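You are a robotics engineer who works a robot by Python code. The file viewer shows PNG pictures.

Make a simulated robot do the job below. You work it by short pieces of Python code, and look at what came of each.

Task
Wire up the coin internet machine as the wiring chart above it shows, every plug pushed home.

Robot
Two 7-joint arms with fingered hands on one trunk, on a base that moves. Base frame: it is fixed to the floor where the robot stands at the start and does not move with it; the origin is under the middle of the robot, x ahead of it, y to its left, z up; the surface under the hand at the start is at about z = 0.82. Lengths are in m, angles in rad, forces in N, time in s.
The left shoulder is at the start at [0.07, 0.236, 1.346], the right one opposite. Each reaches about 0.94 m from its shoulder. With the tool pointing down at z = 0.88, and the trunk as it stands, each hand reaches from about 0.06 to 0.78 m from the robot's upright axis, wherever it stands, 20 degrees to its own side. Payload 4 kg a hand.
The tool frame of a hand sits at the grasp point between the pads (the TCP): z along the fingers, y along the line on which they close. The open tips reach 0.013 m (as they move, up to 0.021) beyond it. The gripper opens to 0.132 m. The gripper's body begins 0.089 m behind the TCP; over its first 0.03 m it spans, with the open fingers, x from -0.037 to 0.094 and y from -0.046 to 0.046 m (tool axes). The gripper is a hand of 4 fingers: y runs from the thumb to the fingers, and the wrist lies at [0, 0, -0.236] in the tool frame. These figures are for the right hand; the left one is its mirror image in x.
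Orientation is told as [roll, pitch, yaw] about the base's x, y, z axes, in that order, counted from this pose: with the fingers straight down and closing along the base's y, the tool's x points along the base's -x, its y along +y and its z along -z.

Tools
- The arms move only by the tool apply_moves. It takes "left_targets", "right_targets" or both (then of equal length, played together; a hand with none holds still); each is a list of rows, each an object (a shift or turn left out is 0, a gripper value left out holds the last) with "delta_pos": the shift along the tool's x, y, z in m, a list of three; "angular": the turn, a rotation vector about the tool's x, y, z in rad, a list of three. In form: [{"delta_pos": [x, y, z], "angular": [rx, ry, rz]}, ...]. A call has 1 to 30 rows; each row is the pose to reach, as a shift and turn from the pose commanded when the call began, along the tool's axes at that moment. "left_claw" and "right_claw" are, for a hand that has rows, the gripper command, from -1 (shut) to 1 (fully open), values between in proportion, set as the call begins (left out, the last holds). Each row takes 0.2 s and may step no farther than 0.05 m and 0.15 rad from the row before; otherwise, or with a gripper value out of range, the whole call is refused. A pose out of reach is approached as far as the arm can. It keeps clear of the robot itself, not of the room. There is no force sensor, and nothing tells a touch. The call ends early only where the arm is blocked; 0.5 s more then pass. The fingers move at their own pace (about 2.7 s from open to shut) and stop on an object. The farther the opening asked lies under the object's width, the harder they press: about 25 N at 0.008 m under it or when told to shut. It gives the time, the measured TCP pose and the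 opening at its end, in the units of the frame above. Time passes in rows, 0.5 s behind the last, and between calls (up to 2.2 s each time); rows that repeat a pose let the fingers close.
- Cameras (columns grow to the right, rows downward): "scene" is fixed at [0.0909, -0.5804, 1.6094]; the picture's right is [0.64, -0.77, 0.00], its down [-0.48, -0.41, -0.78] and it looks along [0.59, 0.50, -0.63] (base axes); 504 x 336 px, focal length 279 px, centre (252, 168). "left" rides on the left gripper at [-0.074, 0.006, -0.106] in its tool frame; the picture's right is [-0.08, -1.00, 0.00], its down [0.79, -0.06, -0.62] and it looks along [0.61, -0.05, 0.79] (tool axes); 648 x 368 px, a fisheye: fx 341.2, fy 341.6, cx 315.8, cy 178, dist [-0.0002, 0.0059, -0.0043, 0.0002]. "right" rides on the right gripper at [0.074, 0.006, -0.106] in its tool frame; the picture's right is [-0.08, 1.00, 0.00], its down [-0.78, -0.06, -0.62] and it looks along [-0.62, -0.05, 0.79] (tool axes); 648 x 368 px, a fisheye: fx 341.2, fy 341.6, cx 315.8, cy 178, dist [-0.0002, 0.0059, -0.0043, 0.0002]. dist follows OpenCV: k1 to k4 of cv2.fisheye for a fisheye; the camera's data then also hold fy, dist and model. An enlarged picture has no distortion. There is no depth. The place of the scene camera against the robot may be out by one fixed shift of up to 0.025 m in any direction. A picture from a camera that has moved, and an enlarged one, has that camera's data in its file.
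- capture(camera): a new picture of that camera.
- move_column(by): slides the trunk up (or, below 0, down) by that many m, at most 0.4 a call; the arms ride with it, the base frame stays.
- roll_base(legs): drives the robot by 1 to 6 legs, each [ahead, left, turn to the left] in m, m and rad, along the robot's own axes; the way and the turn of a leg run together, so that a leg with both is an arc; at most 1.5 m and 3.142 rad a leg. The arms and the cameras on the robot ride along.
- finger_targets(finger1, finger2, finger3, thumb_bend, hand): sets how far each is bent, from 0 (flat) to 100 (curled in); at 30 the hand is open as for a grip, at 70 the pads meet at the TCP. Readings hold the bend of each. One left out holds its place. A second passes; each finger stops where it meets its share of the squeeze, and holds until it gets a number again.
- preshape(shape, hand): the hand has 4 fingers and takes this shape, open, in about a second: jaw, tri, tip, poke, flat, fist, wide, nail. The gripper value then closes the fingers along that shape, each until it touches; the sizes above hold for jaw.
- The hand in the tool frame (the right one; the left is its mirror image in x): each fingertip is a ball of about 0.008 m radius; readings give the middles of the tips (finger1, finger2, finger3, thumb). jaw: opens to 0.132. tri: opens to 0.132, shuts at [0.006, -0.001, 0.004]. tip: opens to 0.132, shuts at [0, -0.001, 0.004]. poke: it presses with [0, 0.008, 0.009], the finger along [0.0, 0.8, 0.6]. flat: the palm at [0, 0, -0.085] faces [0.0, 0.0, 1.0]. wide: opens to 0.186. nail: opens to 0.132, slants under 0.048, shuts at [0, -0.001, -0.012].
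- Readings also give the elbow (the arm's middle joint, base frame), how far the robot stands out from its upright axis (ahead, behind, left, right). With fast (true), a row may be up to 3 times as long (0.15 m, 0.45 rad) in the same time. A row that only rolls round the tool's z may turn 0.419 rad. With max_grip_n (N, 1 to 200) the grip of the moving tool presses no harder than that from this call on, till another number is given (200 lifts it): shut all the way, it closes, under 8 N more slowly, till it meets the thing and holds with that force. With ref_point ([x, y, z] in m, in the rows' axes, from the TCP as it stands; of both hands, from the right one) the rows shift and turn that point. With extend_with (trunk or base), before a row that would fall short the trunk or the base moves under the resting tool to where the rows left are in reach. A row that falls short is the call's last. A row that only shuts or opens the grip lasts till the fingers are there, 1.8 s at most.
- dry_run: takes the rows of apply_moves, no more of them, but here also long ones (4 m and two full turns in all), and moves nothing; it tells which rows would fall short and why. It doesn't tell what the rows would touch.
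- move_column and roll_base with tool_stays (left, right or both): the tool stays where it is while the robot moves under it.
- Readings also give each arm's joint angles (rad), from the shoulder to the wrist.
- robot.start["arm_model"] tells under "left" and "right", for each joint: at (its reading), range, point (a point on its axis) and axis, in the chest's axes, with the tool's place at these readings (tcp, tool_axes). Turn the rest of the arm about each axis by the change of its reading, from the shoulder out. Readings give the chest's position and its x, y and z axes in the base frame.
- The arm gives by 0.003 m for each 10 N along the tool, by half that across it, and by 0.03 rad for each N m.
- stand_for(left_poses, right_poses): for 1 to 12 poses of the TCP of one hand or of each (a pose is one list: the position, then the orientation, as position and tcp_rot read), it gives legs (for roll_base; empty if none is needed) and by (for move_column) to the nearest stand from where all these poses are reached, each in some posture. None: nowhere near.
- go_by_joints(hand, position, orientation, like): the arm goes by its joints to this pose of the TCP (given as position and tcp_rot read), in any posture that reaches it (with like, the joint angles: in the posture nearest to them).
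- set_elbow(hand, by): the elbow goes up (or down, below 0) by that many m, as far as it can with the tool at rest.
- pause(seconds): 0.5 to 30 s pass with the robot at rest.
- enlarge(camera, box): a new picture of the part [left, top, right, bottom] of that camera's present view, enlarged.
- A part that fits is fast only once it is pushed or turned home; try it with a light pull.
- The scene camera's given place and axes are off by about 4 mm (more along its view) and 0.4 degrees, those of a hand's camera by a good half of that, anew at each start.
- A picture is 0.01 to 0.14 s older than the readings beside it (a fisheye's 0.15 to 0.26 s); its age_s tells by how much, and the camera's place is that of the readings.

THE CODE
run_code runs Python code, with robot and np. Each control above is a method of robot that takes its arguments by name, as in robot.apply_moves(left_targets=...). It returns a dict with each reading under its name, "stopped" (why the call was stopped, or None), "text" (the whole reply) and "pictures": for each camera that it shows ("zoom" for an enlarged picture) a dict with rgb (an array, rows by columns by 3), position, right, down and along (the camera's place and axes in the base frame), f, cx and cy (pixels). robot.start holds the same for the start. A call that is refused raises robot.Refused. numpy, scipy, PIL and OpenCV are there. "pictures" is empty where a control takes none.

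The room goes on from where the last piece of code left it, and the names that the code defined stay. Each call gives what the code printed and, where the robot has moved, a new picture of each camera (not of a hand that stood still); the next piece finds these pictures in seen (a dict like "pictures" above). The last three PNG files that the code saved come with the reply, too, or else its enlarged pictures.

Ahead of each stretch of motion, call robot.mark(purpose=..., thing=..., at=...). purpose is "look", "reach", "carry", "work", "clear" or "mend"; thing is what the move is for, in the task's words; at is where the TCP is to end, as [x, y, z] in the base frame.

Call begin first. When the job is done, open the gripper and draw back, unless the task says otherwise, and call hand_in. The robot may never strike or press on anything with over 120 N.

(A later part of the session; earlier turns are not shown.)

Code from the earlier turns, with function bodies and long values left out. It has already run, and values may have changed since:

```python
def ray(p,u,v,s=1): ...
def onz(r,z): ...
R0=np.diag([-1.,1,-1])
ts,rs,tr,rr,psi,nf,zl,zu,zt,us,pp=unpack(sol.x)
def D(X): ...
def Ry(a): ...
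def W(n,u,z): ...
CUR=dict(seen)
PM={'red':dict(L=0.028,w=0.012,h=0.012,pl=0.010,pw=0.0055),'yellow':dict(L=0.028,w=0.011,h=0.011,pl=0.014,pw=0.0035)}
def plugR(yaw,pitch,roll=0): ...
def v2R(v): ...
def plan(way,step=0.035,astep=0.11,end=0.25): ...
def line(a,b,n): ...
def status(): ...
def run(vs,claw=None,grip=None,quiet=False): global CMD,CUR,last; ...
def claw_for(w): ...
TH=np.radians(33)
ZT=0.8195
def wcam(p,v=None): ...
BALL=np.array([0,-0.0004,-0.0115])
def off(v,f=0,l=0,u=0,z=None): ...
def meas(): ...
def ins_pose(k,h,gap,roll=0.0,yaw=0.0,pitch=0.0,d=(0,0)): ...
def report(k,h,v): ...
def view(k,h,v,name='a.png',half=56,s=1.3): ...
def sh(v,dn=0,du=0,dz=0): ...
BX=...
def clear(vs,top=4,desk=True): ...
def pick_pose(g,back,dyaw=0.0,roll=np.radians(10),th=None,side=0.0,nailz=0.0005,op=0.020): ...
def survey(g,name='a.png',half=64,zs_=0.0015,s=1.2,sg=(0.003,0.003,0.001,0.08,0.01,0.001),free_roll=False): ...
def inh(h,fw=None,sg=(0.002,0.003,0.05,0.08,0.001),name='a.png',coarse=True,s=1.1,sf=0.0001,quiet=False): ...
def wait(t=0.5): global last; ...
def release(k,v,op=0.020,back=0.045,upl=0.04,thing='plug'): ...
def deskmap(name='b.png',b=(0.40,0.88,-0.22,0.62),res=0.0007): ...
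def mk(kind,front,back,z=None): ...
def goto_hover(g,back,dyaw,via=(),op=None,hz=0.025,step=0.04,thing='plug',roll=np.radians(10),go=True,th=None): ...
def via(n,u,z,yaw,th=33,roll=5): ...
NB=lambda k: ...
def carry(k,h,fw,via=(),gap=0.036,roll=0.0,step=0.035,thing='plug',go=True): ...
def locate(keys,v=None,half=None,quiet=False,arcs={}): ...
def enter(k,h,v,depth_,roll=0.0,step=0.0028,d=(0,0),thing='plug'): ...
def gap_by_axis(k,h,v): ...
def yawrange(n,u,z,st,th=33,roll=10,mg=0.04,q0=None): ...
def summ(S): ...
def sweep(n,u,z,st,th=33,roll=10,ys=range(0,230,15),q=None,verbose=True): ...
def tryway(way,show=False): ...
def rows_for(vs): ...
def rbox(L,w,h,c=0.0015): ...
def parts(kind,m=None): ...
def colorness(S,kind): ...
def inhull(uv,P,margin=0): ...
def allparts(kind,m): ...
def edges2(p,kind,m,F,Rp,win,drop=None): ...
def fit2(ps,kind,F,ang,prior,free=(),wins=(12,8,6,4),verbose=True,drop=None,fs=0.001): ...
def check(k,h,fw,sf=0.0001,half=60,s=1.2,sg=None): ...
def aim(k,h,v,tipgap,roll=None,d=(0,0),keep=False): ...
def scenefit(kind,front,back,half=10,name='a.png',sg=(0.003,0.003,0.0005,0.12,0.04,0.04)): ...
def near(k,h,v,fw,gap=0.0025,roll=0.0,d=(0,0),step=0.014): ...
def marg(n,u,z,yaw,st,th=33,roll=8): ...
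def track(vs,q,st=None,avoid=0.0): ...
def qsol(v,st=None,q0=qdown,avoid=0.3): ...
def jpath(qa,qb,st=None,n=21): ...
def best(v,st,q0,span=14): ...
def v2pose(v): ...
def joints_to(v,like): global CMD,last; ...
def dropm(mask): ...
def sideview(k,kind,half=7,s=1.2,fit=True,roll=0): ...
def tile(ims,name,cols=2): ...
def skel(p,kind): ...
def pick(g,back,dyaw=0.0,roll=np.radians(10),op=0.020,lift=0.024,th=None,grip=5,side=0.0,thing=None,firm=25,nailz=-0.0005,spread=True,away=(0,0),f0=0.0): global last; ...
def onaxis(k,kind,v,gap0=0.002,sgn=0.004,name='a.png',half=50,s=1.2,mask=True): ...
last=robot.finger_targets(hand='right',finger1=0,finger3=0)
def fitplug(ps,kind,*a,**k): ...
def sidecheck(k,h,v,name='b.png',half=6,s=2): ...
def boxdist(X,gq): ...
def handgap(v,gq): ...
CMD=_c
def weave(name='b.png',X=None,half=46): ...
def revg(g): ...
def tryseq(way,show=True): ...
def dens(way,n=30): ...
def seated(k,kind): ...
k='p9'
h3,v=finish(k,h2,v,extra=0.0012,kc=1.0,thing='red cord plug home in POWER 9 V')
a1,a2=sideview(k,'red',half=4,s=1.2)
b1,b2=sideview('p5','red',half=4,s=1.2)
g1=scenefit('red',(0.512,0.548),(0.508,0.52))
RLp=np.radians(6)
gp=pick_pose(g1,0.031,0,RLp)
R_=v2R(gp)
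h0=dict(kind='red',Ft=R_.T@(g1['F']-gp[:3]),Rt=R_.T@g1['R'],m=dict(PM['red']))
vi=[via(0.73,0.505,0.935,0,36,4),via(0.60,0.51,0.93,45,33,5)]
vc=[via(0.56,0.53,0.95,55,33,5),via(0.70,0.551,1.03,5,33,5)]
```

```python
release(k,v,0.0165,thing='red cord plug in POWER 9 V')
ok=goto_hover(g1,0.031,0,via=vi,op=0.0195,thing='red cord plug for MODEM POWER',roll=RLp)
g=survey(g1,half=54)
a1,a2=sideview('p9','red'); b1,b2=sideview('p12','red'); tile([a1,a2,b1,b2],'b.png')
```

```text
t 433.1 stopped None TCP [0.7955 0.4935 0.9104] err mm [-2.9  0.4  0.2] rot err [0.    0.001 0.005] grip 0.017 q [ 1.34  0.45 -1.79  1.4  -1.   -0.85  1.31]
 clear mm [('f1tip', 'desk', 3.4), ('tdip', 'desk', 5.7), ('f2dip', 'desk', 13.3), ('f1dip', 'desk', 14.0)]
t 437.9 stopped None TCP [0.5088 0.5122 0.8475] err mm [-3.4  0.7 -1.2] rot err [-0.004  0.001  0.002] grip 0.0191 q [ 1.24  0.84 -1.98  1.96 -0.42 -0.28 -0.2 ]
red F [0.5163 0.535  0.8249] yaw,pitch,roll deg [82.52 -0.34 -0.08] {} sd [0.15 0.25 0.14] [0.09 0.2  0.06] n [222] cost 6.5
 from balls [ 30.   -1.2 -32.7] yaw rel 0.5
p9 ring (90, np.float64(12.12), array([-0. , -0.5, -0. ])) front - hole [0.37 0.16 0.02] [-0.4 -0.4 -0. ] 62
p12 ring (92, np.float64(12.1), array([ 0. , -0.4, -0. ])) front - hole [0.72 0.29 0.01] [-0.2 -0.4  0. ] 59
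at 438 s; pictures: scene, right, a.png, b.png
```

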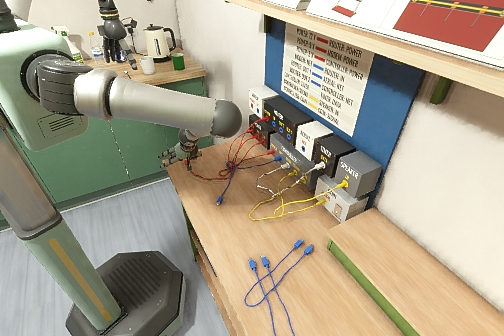

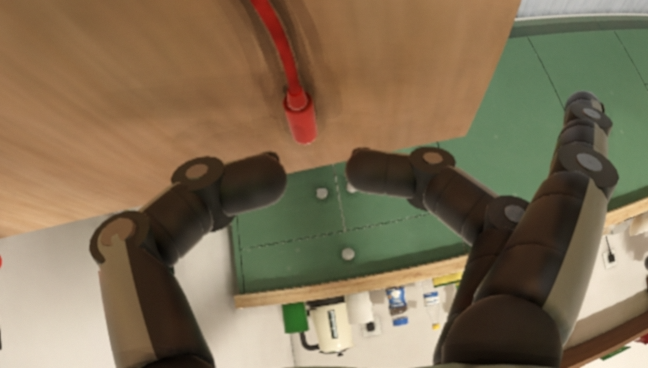

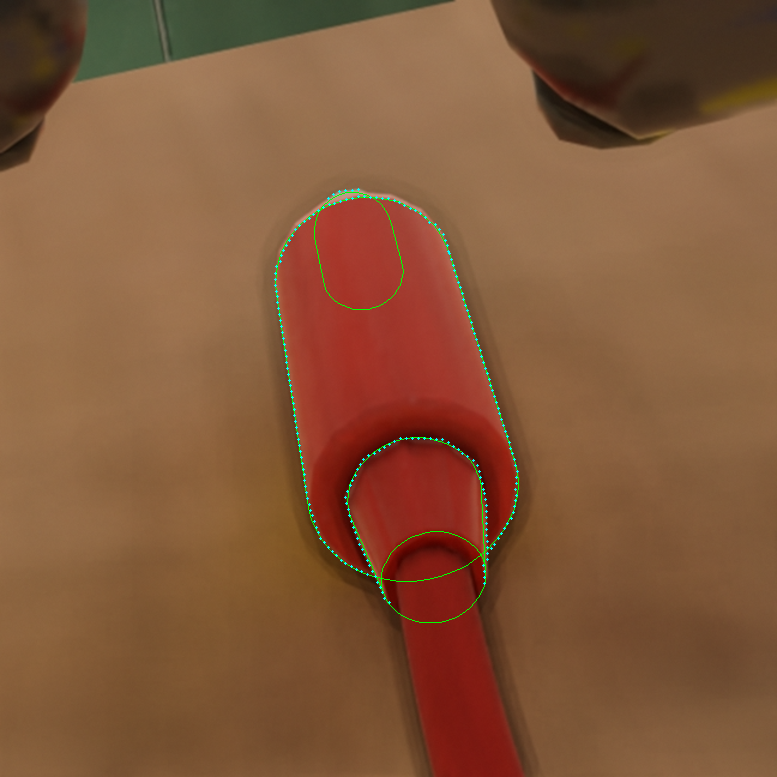

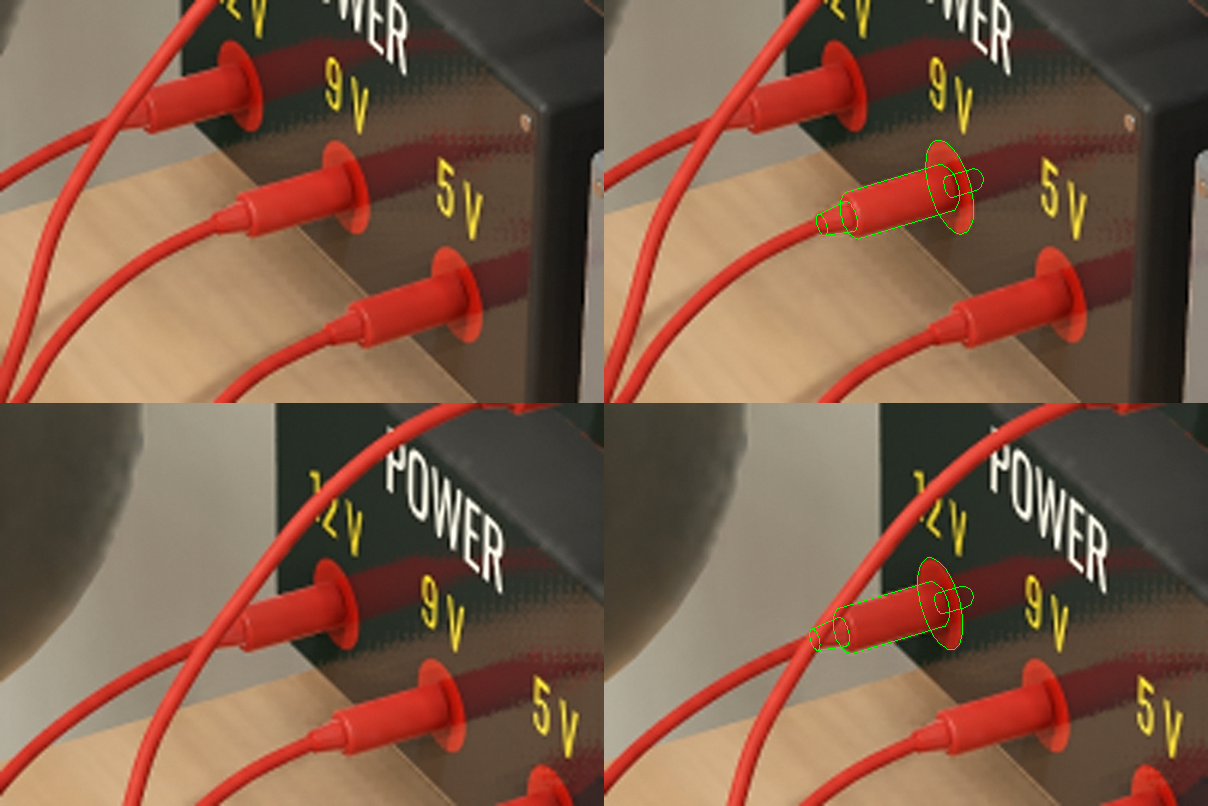

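```python
h=pick(g,0.031,0,roll=RLp,op=0.0195,thing='red cord plug to MODEM POWER',away=(0.004,0.0))
h=inh(h,None,sg=(.002,.003,.08,.12,.001),sf=0.0015)
```

```text
clear mm [('f1tip', 'desk', 2.4), ('tdip', 'desk', 4.7), ('f2dip', 'desk', 12.3)]
 down err [-1.7  1.  -1.1] shut err [-1.5  1.4  1.2] grip 0.0045 [14.0, 74.0, 16.0, 88.0]
 firm 0.0007 [[0.0005, 0.009, -0.0118], [-0.0001, -0.0141, -0.0097]]
t 445.4 stopped None TCP [0.5143 0.5095 0.8539] err mm [-2.   0.2 -0.1] rot err [-0.002  0.001  0.002] grip 0.0999 q [ 1.26  0.84 -1.99  1.96 -0.44 -0.26 -0.2 ]
[[0.0225, 0.1034, -0.0133], [-0.0001, 0.0022, -0.0137], [-0.022, 0.102, -0.0136], [0.0005, -0.0093, -0.0138]] [1.0, 78.0, 1.0, 90.0]
 in hand from balls (fwd,left,up) mm [32.65  0.79 -5.45] yaw,pitch,roll [-1.43 -2.61  0.02] n 1
at 445 s; pictures: scene, right, a.png
```

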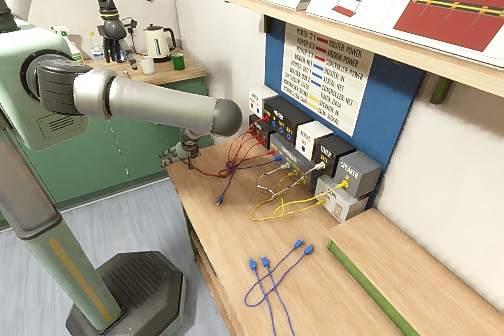

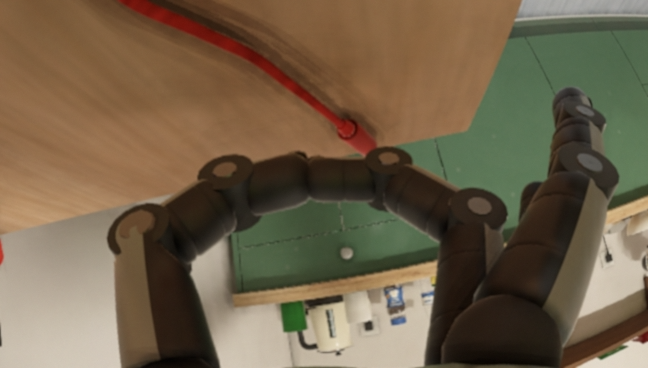

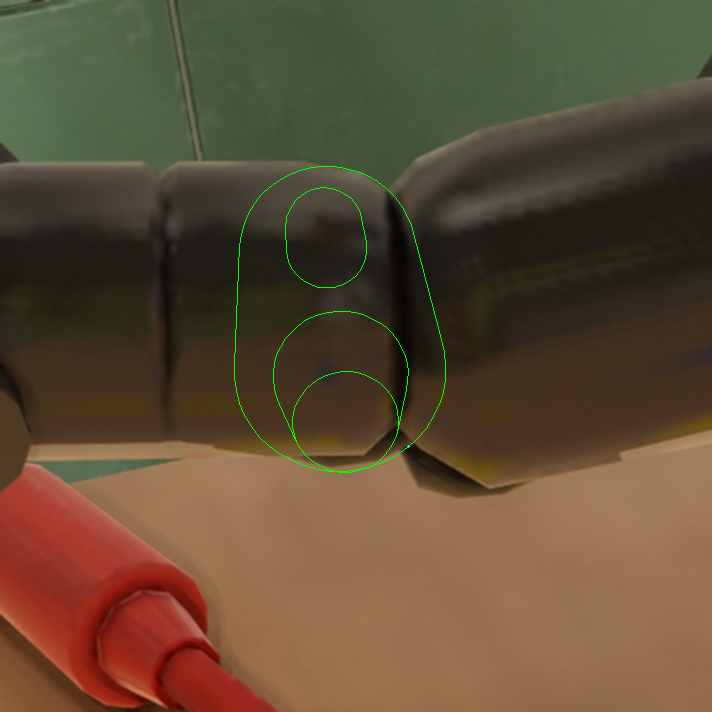

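```python
deskmap('b.png',b=(0.40,0.75,0.25,0.66),res=0.0004)
pc=wcam(CUR['right'],meas()); A_=D(onz(ray(pc,346,129),ZT+0.006)); B_=D(onz(ray(pc,369,148),ZT+0.006)); print(A_,B_)
weave('c.png',X=W(0.5,0.57,0.825),half=10)
```

```text
[0.501  0.5481 0.8255] [0.4905 0.5789 0.8255]
at 445 s; pictures: b.png, c.png
```

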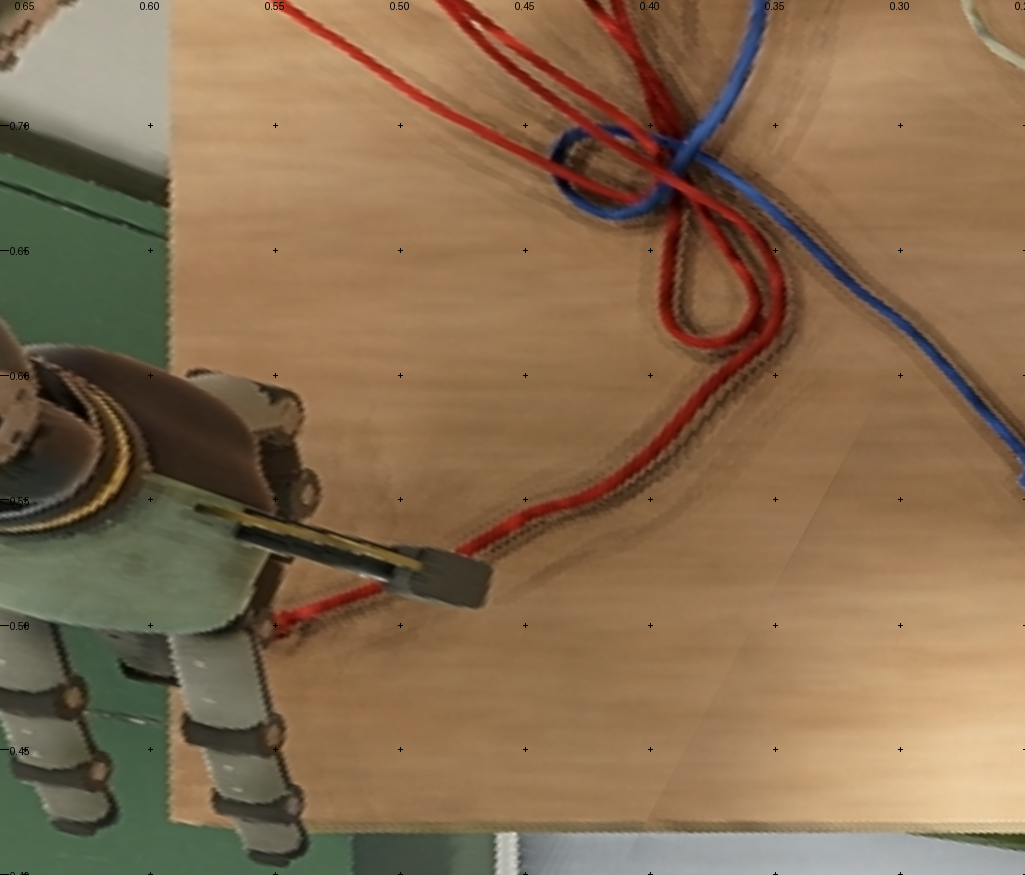

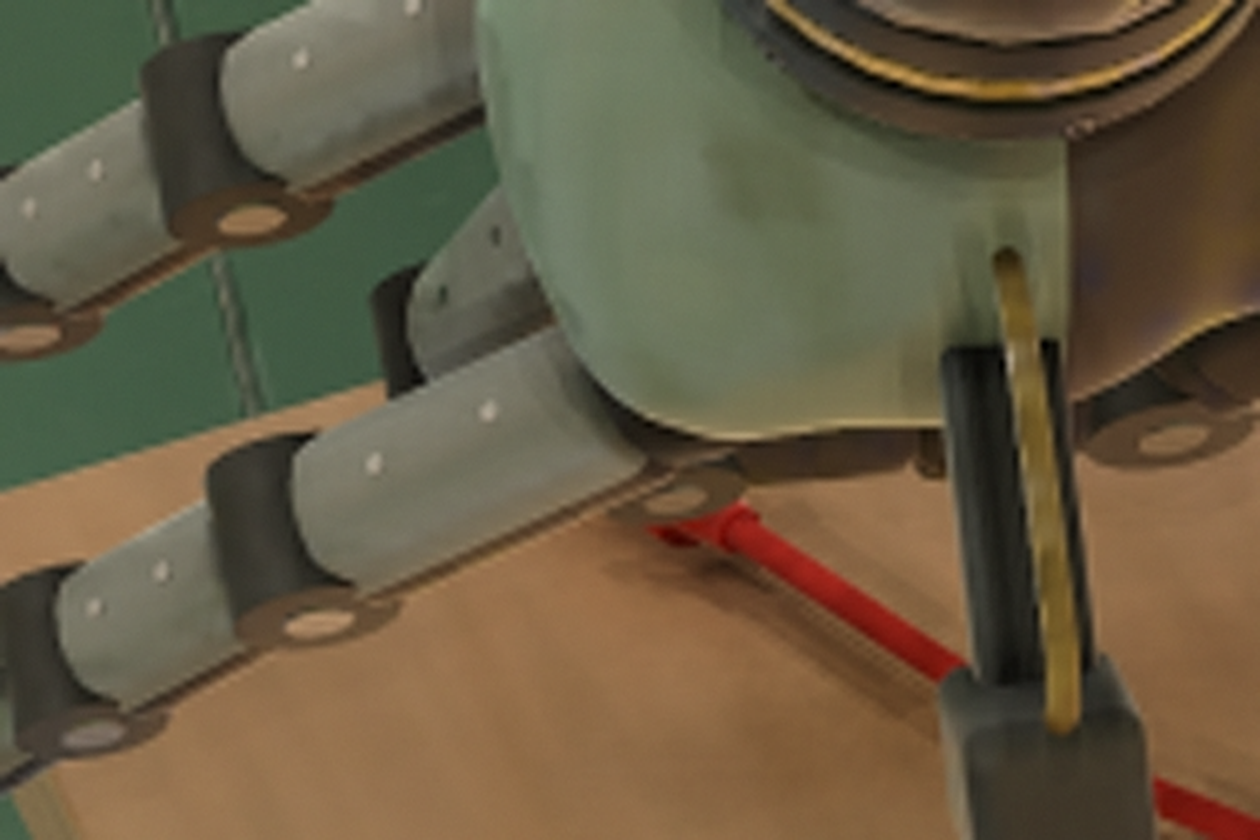

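```python
g1=mk('red',(0.4905,0.5789),(0.501,0.5481)); RLp=np.radians(6)
gp=pick_pose(g1,0.030,0,RLp); hv=off(gp,u=0.025)
if tryseq(dens([hv,gp])):
    robot.mark(purpose='mend',thing='red cord plug for MODEM POWER: grip anew',at=gp[:3].tolist())
    run(plan([hv],step=0.02)+[hv],claw=claw_for(0.0195),grip=25,quiet=True); wait()
    g=survey(g1,half=54)
```

```text
OK
t 447.6 stopped None TCP [0.4955 0.5554 0.8479] err mm [-2.4  0.4 -0.8] rot err [0.    0.004 0.004] grip 0.0191 q [ 1.34  0.63 -2.02  1.75 -0.55  0.07 -0.47]
red F [0.4924 0.5732 0.8265] yaw,pitch,roll deg [108.5   -0.43  -0.04] {} sd [0.03 0.26 0.13] [0.08 0.19 0.06] n [232] cost 6.1
 from balls [ 24.7  -0.4 -31.4] yaw rel -0.4
at 448 s; pictures: scene, right, a.png
```

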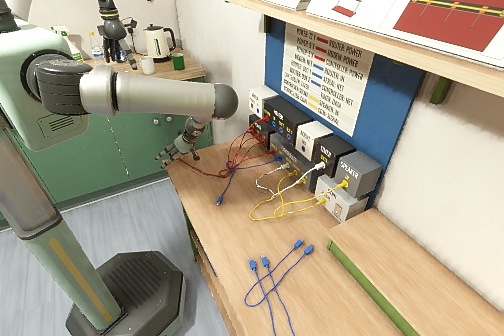

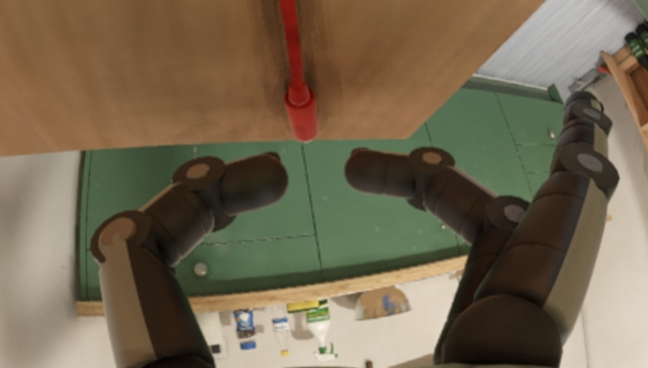

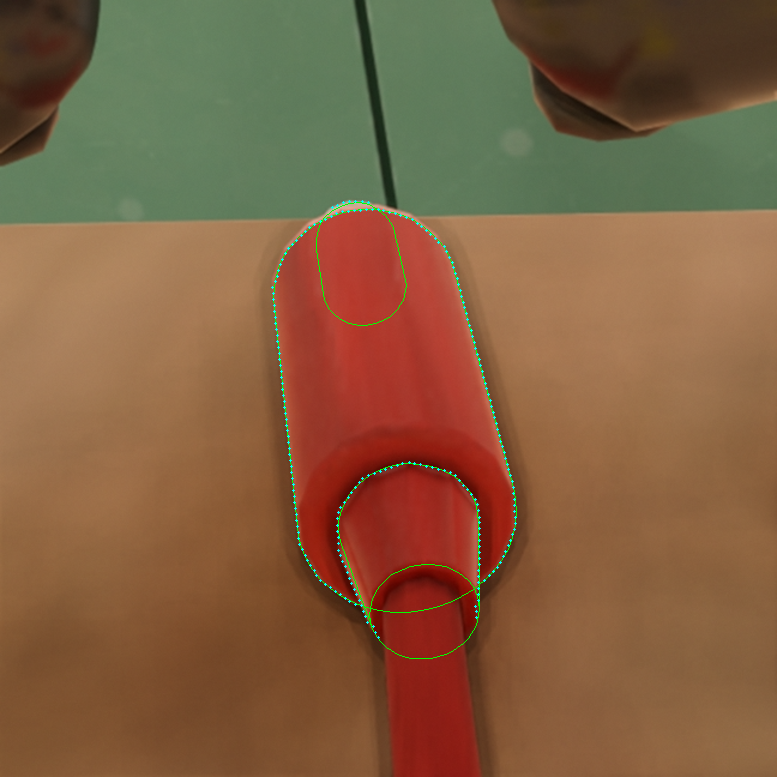

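```python
h=pick(g,0.0297,0,roll=RLp,op=0.0195,thing='red cord plug to MODEM POWER',away=(0.025,-0.02),firm=None,spread=False)
h=inh(h,None,sg=(.002,.003,.08,.12,.001),sf=0.0015)
```

```text
clear mm [('f1tip', 'desk', 2.4), ('tdip', 'desk', 4.7), ('f2dip', 'desk', 12.3)]
 down err [-2.7  0.8 -1.2] shut err [-2.9 -0.5 -0.5] grip 0.0062 [13.0, 74.0, 16.0, 90.0]
 firm 0.0051 [[-0.0004, 0.0085, -0.0094], [0.0, -0.0137, -0.013]]
t 454.5 stopped None TCP [0.5228 0.5304 0.853 ] err mm [-1.9  0.8 -1. ] rot err [0.    0.007 0.   ] grip 0.0051 q [ 1.35  0.69 -2.01  1.73 -0.57  0.13 -0.52]
[[0.0229, 0.0895, -0.0024], [-0.0004, 0.0085, -0.0094], [-0.0229, 0.0898, -0.0022], [0.0, -0.0137, -0.013]] [14.0, 74.0, 15.0, 90.0]
 in hand from balls (fwd,left,up) mm [32.67 -1.87 -9.96] yaw,pitch,roll [-2.65 -7.32 -0.01] n 68
at 454 s; pictures: scene, right, a.png
```

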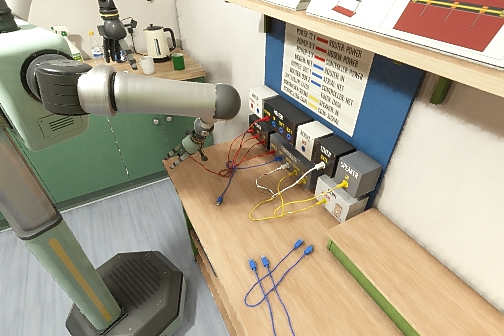

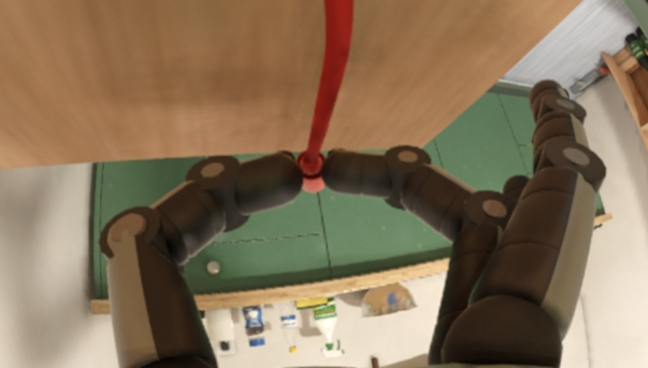

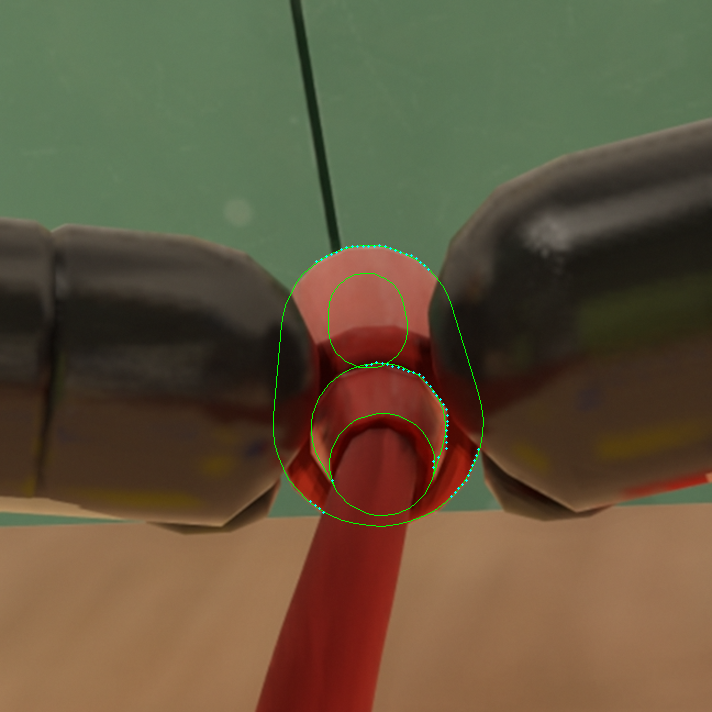

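```python
w1=via(0.555,0.515,0.865,60,33,5); w2=via(0.575,0.515,0.875,48,33,5)
robot.mark(purpose='carry',thing='red cord plug to MODEM POWER',at=ins_pose('m_pow',h,0.0)[:3].tolist())
run(plan([w1],step=0.02,end=0.8),quiet=True)
run(line(w1,w2,4),claw=-1,grip=25,quiet=True); print(last['right_grip_width'],last['right_fingertips'][1::2])
last=robot.finger_targets(hand='right',finger1=0,finger3=0); CUR['right']=robot.capture(camera='right')['pictures']['right']; status(); print(last['right_fingertips'],last['right_bend'])
h=inh(h,None,sg=(.002,.003,.08,.12,.001),sf=0.0015)
```

```text
0.0041 [[-0.0006, 0.0091, -0.0116], [0.0001, -0.0137, -0.0119]]
t 458.9 stopped None TCP [0.5724 0.5145 0.875 ] err mm [-2.6 -0.5  0. ] rot err [-0.002  0.001  0.001] grip 0.1017 q [ 1.22  0.81 -1.88  2.02 -0.5  -0.68  0.35]
[[0.0227, 0.1011, -0.0107], [-0.0006, 0.0091, -0.0116], [-0.0234, 0.0995, -0.0093], [0.0001, -0.0137, -0.0119]] [2.0, 74.0, 3.0, 89.0]
 in hand from balls (fwd,left,up) mm [ 33.06  -2.51 -17.15] yaw,pitch,roll [ -3.72 -20.83  -0.04] n 68
at 459 s; pictures: scene, right, a.png
```

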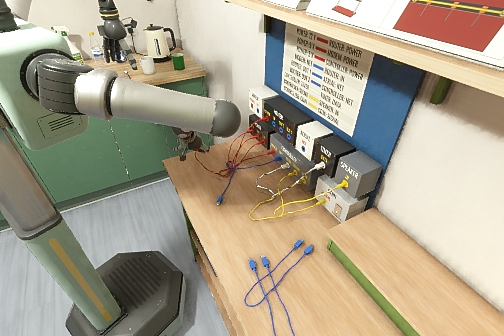

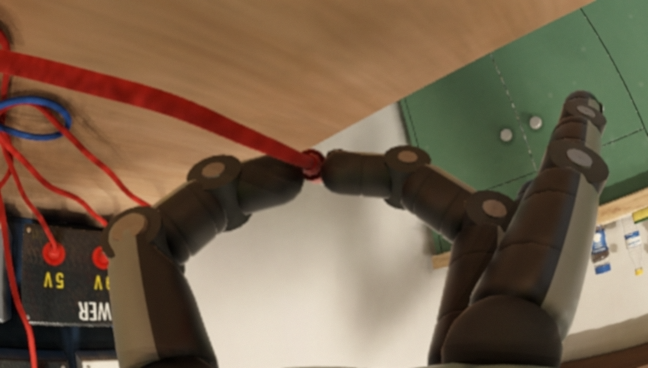

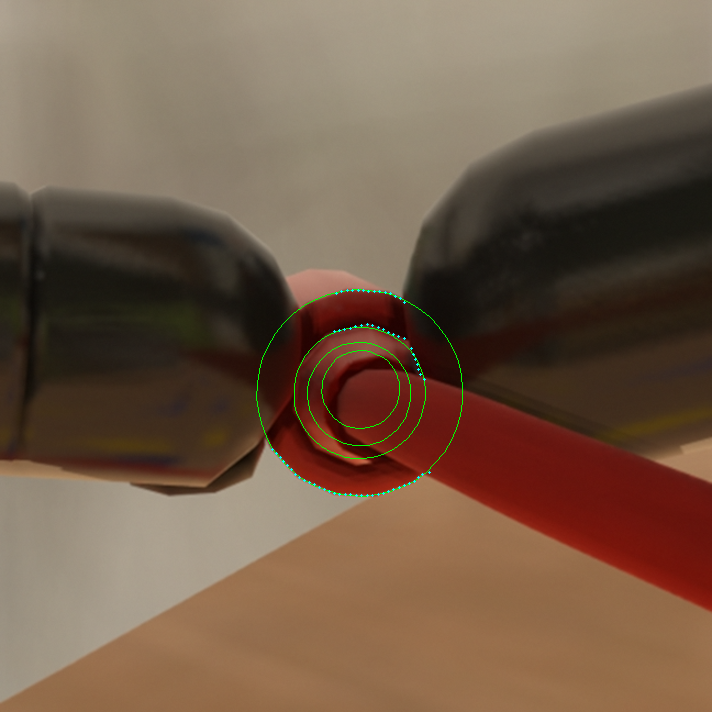

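```python
Hh=Ry(-TH)@R0
def seth(f,l,u,yaw,pitch,kind='red',roll=0): return dict(kind=kind,Ft=BALL+Hh.T@(np.array([f,l,u])*1e-3),Rt=Hh.T@plugR(np.radians(yaw),np.radians(pitch),np.radians(roll)),m=dict(PM[kind]))
h=inh(seth(31.5,-0.5,-13.5,0,-14),0.0315,sg=(.001,.001,.05,.05,.001),coarse=False)
```

```text
 in hand from balls (fwd,left,up) mm [ 31.51   0.19 -13.81] yaw,pitch,roll [  2.02 -15.72   0.  ] n 68
at 459 s; pictures: a.png
```

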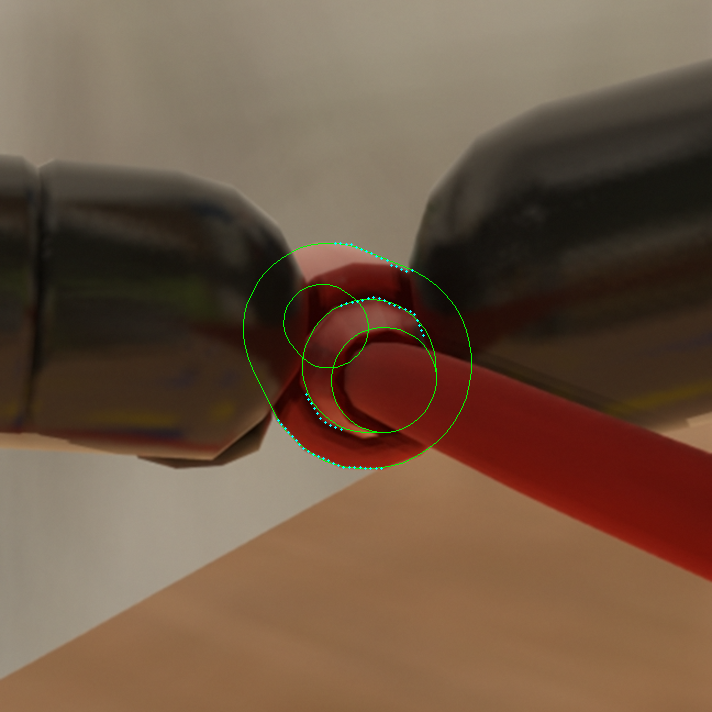

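```python
k='m_pow'; FW=0.0315; RL=np.radians(0)
vi=[via(0.63,0.535,0.97,22,38,5),via(0.72,0.551,1.012,2,44,5)]
print(np.degrees(ins_pose(k,h,0.0,RL)[3:]-[psi,0,0]))
if tryseq(dens(vi+[ins_pose(k,h,0.03,RL),ins_pose(k,h,-0.007,RL)])):
    h_,v=carry(k,h,FW,via=vi,gap=0.03,roll=RL,thing='red cord plug to MODEM POWER'); sidecheck(k,h_,v)
    weave('c.png',X=W(0.72,0.45,0.9),half=44)
```

```text
[-1.9456 48.7133  0.5473]
OK
 clear mm [('f2tip', 'MODEM', 54.7), ('ttip', 'MODEM', 55.9), ('f2dip', 'MODEM', 58.1)]
t 463.0 stopped None TCP [0.8122 0.5548 1.0038] err mm [-0.7  2.7 -1.5] rot err [-0.004 -0.003  0.002] grip 0.1018 q [ 1.57  0.27 -1.93  1.38 -1.15 -0.78  1.5 ]
 in hand from balls (fwd,left,up) mm [ 31.55  -1.07 -19.47] yaw,pitch,roll [ -0.82 -25.93  -0.01] n 59
 rings [('r_in', 90, 12.06), ('r_pow', 99, 12.04)] cost 0.4 true - CMD [-1.24  3.24 -1.15]
 tip - hole (n,u,z) mm [-20.35   1.4   -8.14] yaw,pitch,roll [ -2.61 -10.     0.68]
 f3 front - face mm [ -36.7  652.3 1026.8]
at 463 s; pictures: scene, right, a.png, b.png, c.png
```

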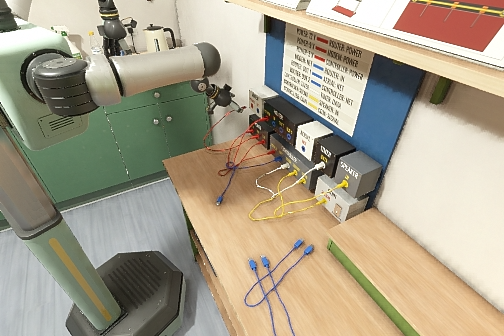

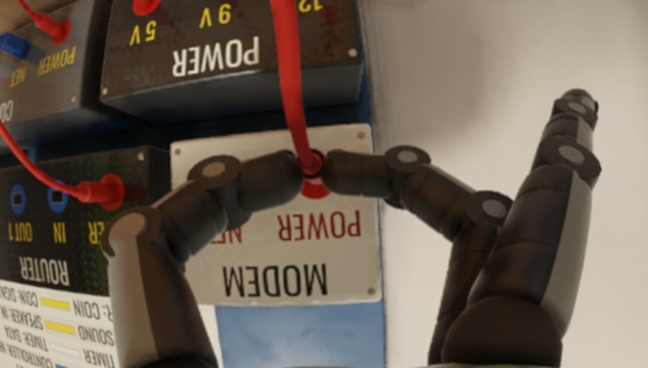

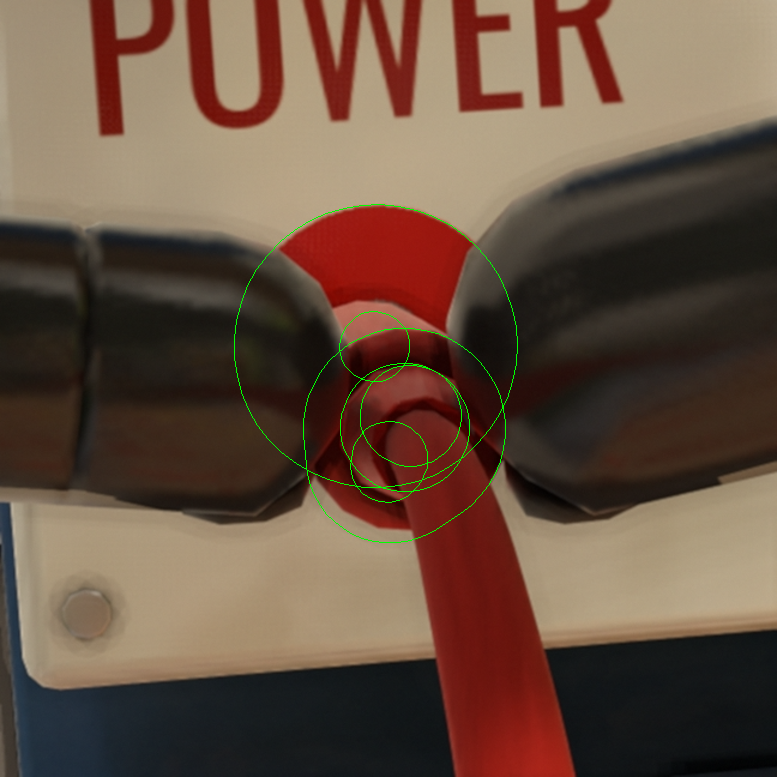

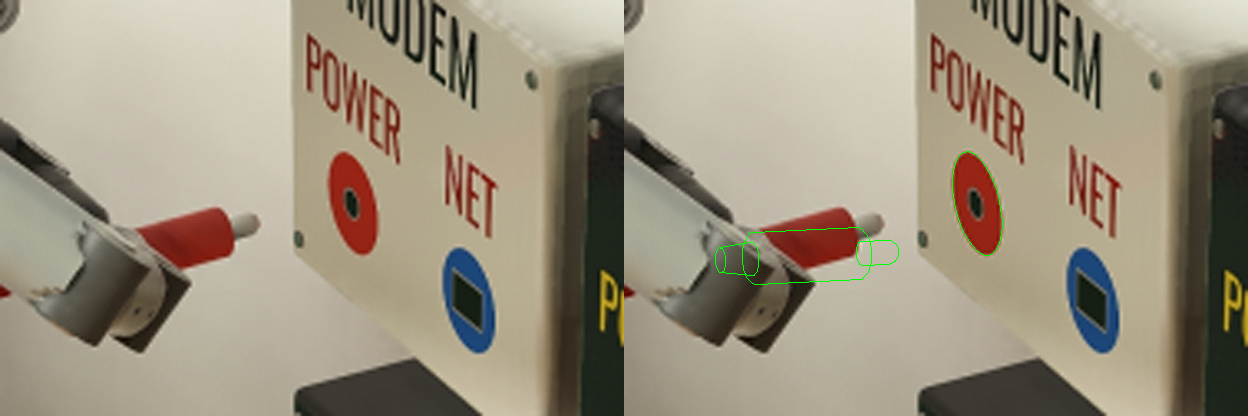

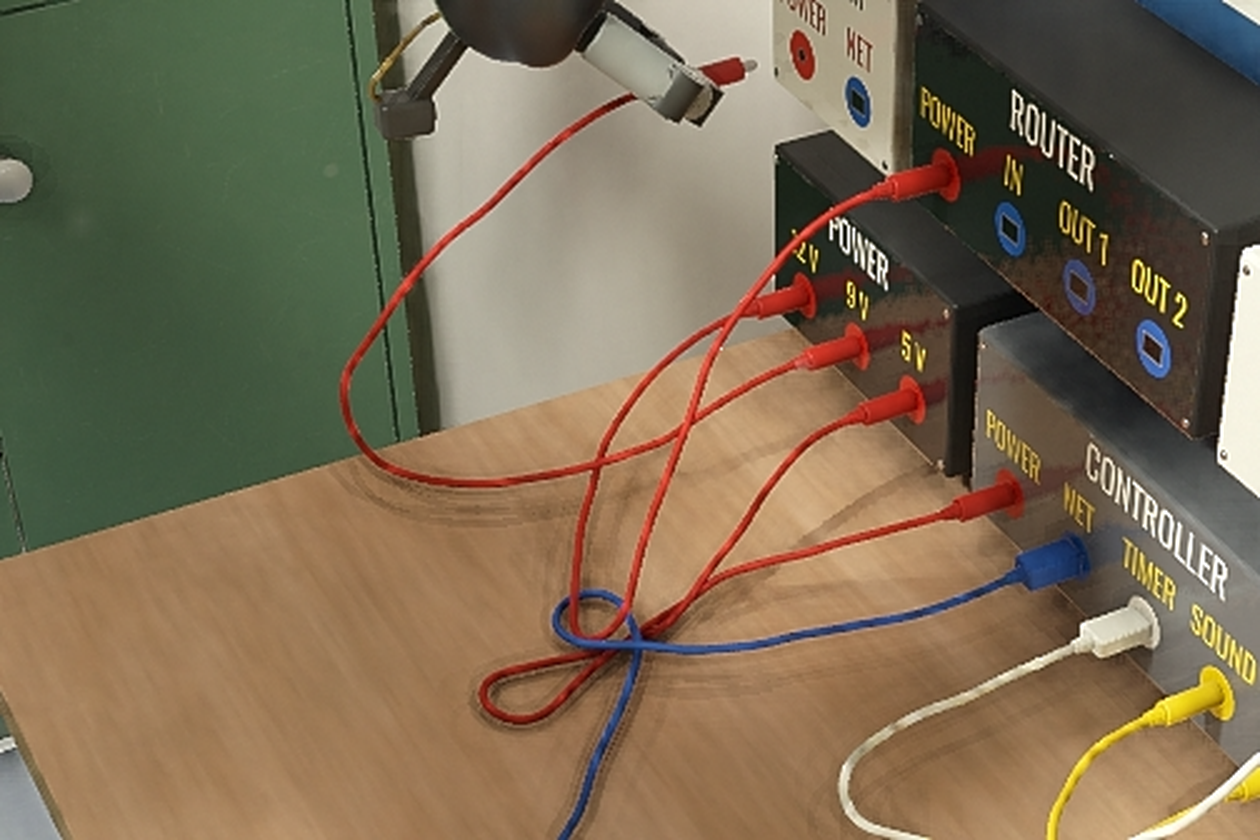

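```python
h=inh(seth(31.0,0.3,-13.2,2,-14.5),0.031,sg=(.001,.001,.05,.05,.001),coarse=False)
report(k,h,v); sidecheck(k,h,v)
```

```text
 in hand from balls (fwd,left,up) mm [ 31.01   0.53 -13.35] yaw,pitch,roll [  2.66 -14.55  -0.  ] n 67
 tip - hole (n,u,z) mm [-22.34   3.55  -0.51] yaw,pitch,roll [ 0.63  1.39 -0.27]
at 463 s; pictures: a.png, b.png
```

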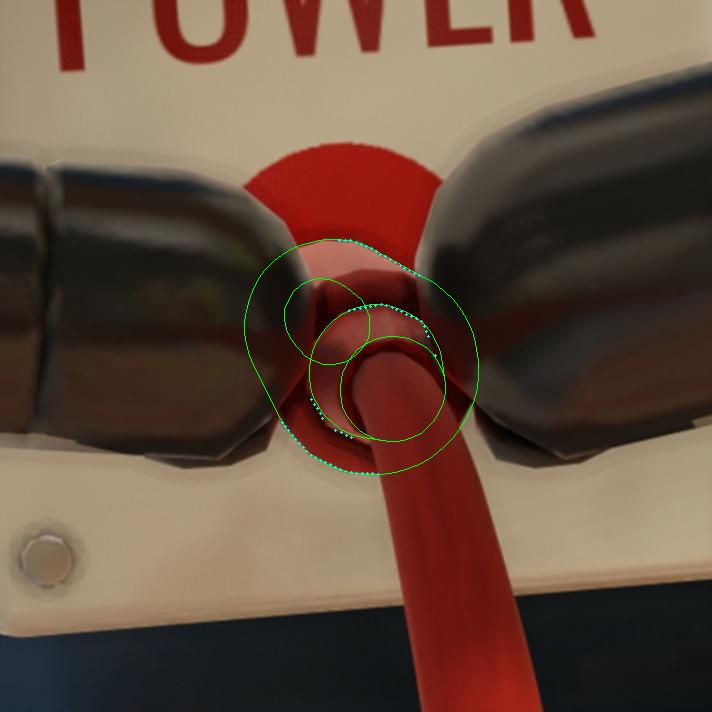

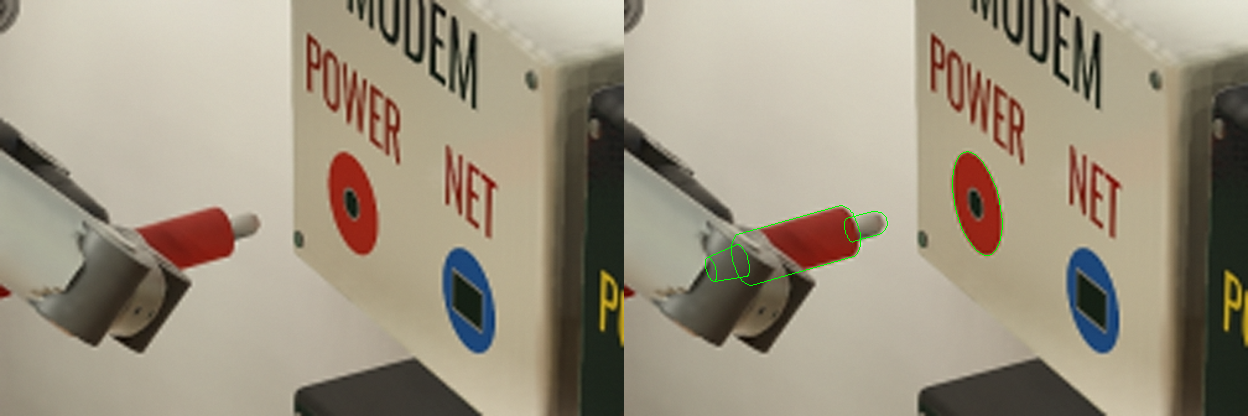

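```python
def checkf(k,h,fw,sf=0.0001,half=45,s=1.2):
    h=inh(h,fw,name=None,sf=sf,sg=(.001,.001,.04,.04,.001),coarse=False)
    v=locate(NB(k)); report(k,h,v); view(k,h,v,half=half,s=s); return h,v
FW=0.0305
h=inh(h,FW,name=None,sg=(.001,.001,.05,.05,.001),coarse=False)
a=aim(k,h,v,0.002,roll=RL,d=(-0.0001,0.0001)); run(plan([a],step=0.014),quiet=True); wait()
h,v=checkf(k,h,FW); sidecheck(k,h,v)
```

```text
in hand from balls (fwd,left,up) mm [ 30.51   0.68 -13.14] yaw,pitch,roll [  2.94 -14.57  -0.  ] n 67
t 464.6 stopped None TCP [0.8317 0.5506 1.0047] err mm [-2.   1.9 -1.9] rot err [ 0.003 -0.002  0.002] grip 0.102 q [ 1.57  0.28 -1.93  1.3  -1.1  -0.73  1.43]
 in hand from balls (fwd,left,up) mm [ 30.51   0.49 -13.19] yaw,pitch,roll [  2.19 -14.71  -0.  ] n 70
 rings [('r_in', 82, 12.08), ('r_pow', 99, 12.1), ('m_pow', 41, 12.11)] cost 0.59 true - CMD [-2.08  3.11 -1.27]
 tip - hole (n,u,z) mm [-2.83 -0.53 -0.22] yaw,pitch,roll [-0.68 -0.34  0.48]
at 465 s; pictures: scene, right, a.png, b.png
```

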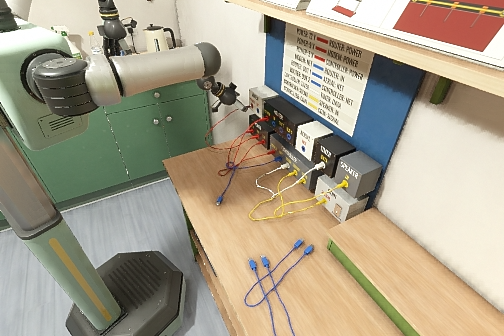

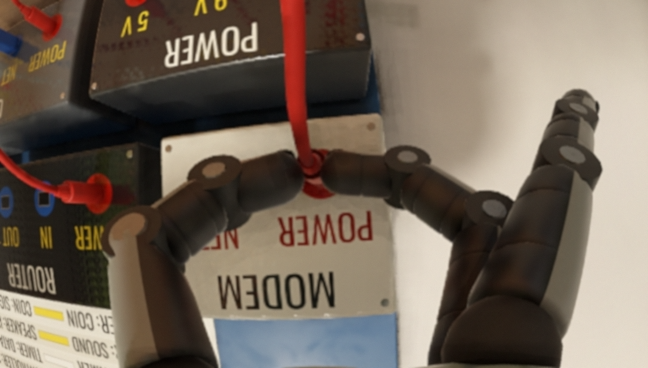

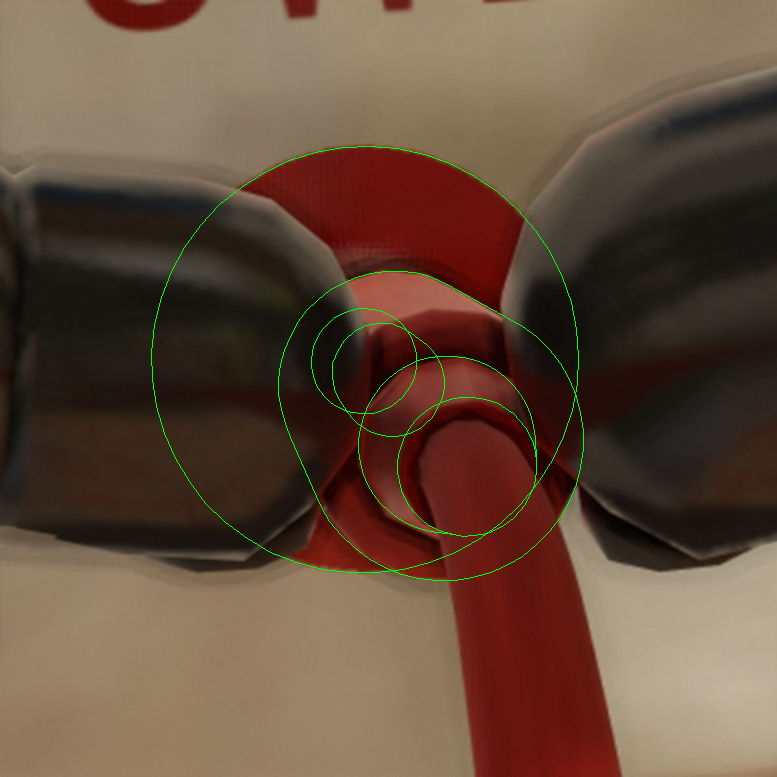

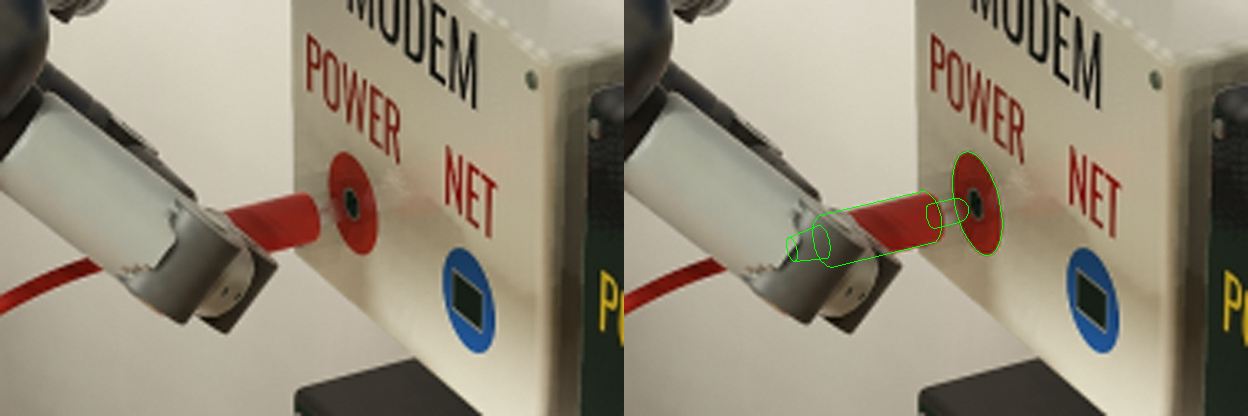

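```python
enter(k,h,v,0.0072,roll=RL,thing='red cord plug into MODEM POWER',d=(-0.0001,0.0001))
h2,v=checkf(k,h,None,sf=0.0005); sidecheck(k,h2,v)
```

```text
t 466.2 stopped None TCP [0.84   0.552  1.0052] err mm [-3.7  3.3 -1.5] rot err [-0.002 -0.001  0.006] grip 0.1021 q [ 1.57  0.27 -1.94  1.28 -1.08 -0.72  1.39]
 in hand from balls (fwd,left,up) mm [ 30.56   0.09 -13.66] yaw,pitch,roll [  1.41 -15.45  -0.  ] n 67
 rings [('r_in', 87, 11.98), ('r_pow', 99, 12.0), ('m_net', 45, 11.71), ('m_pow', 45, 11.99)] cost 1.07 true - CMD [-4.91  3.61 -0.85]
 tip - hole (n,u,z) mm [ 4.52 -0.    0.01] yaw,pitch,roll [-0.58 -0.65 -0.11]
at 466 s; pictures: scene, right, a.png, b.png
```

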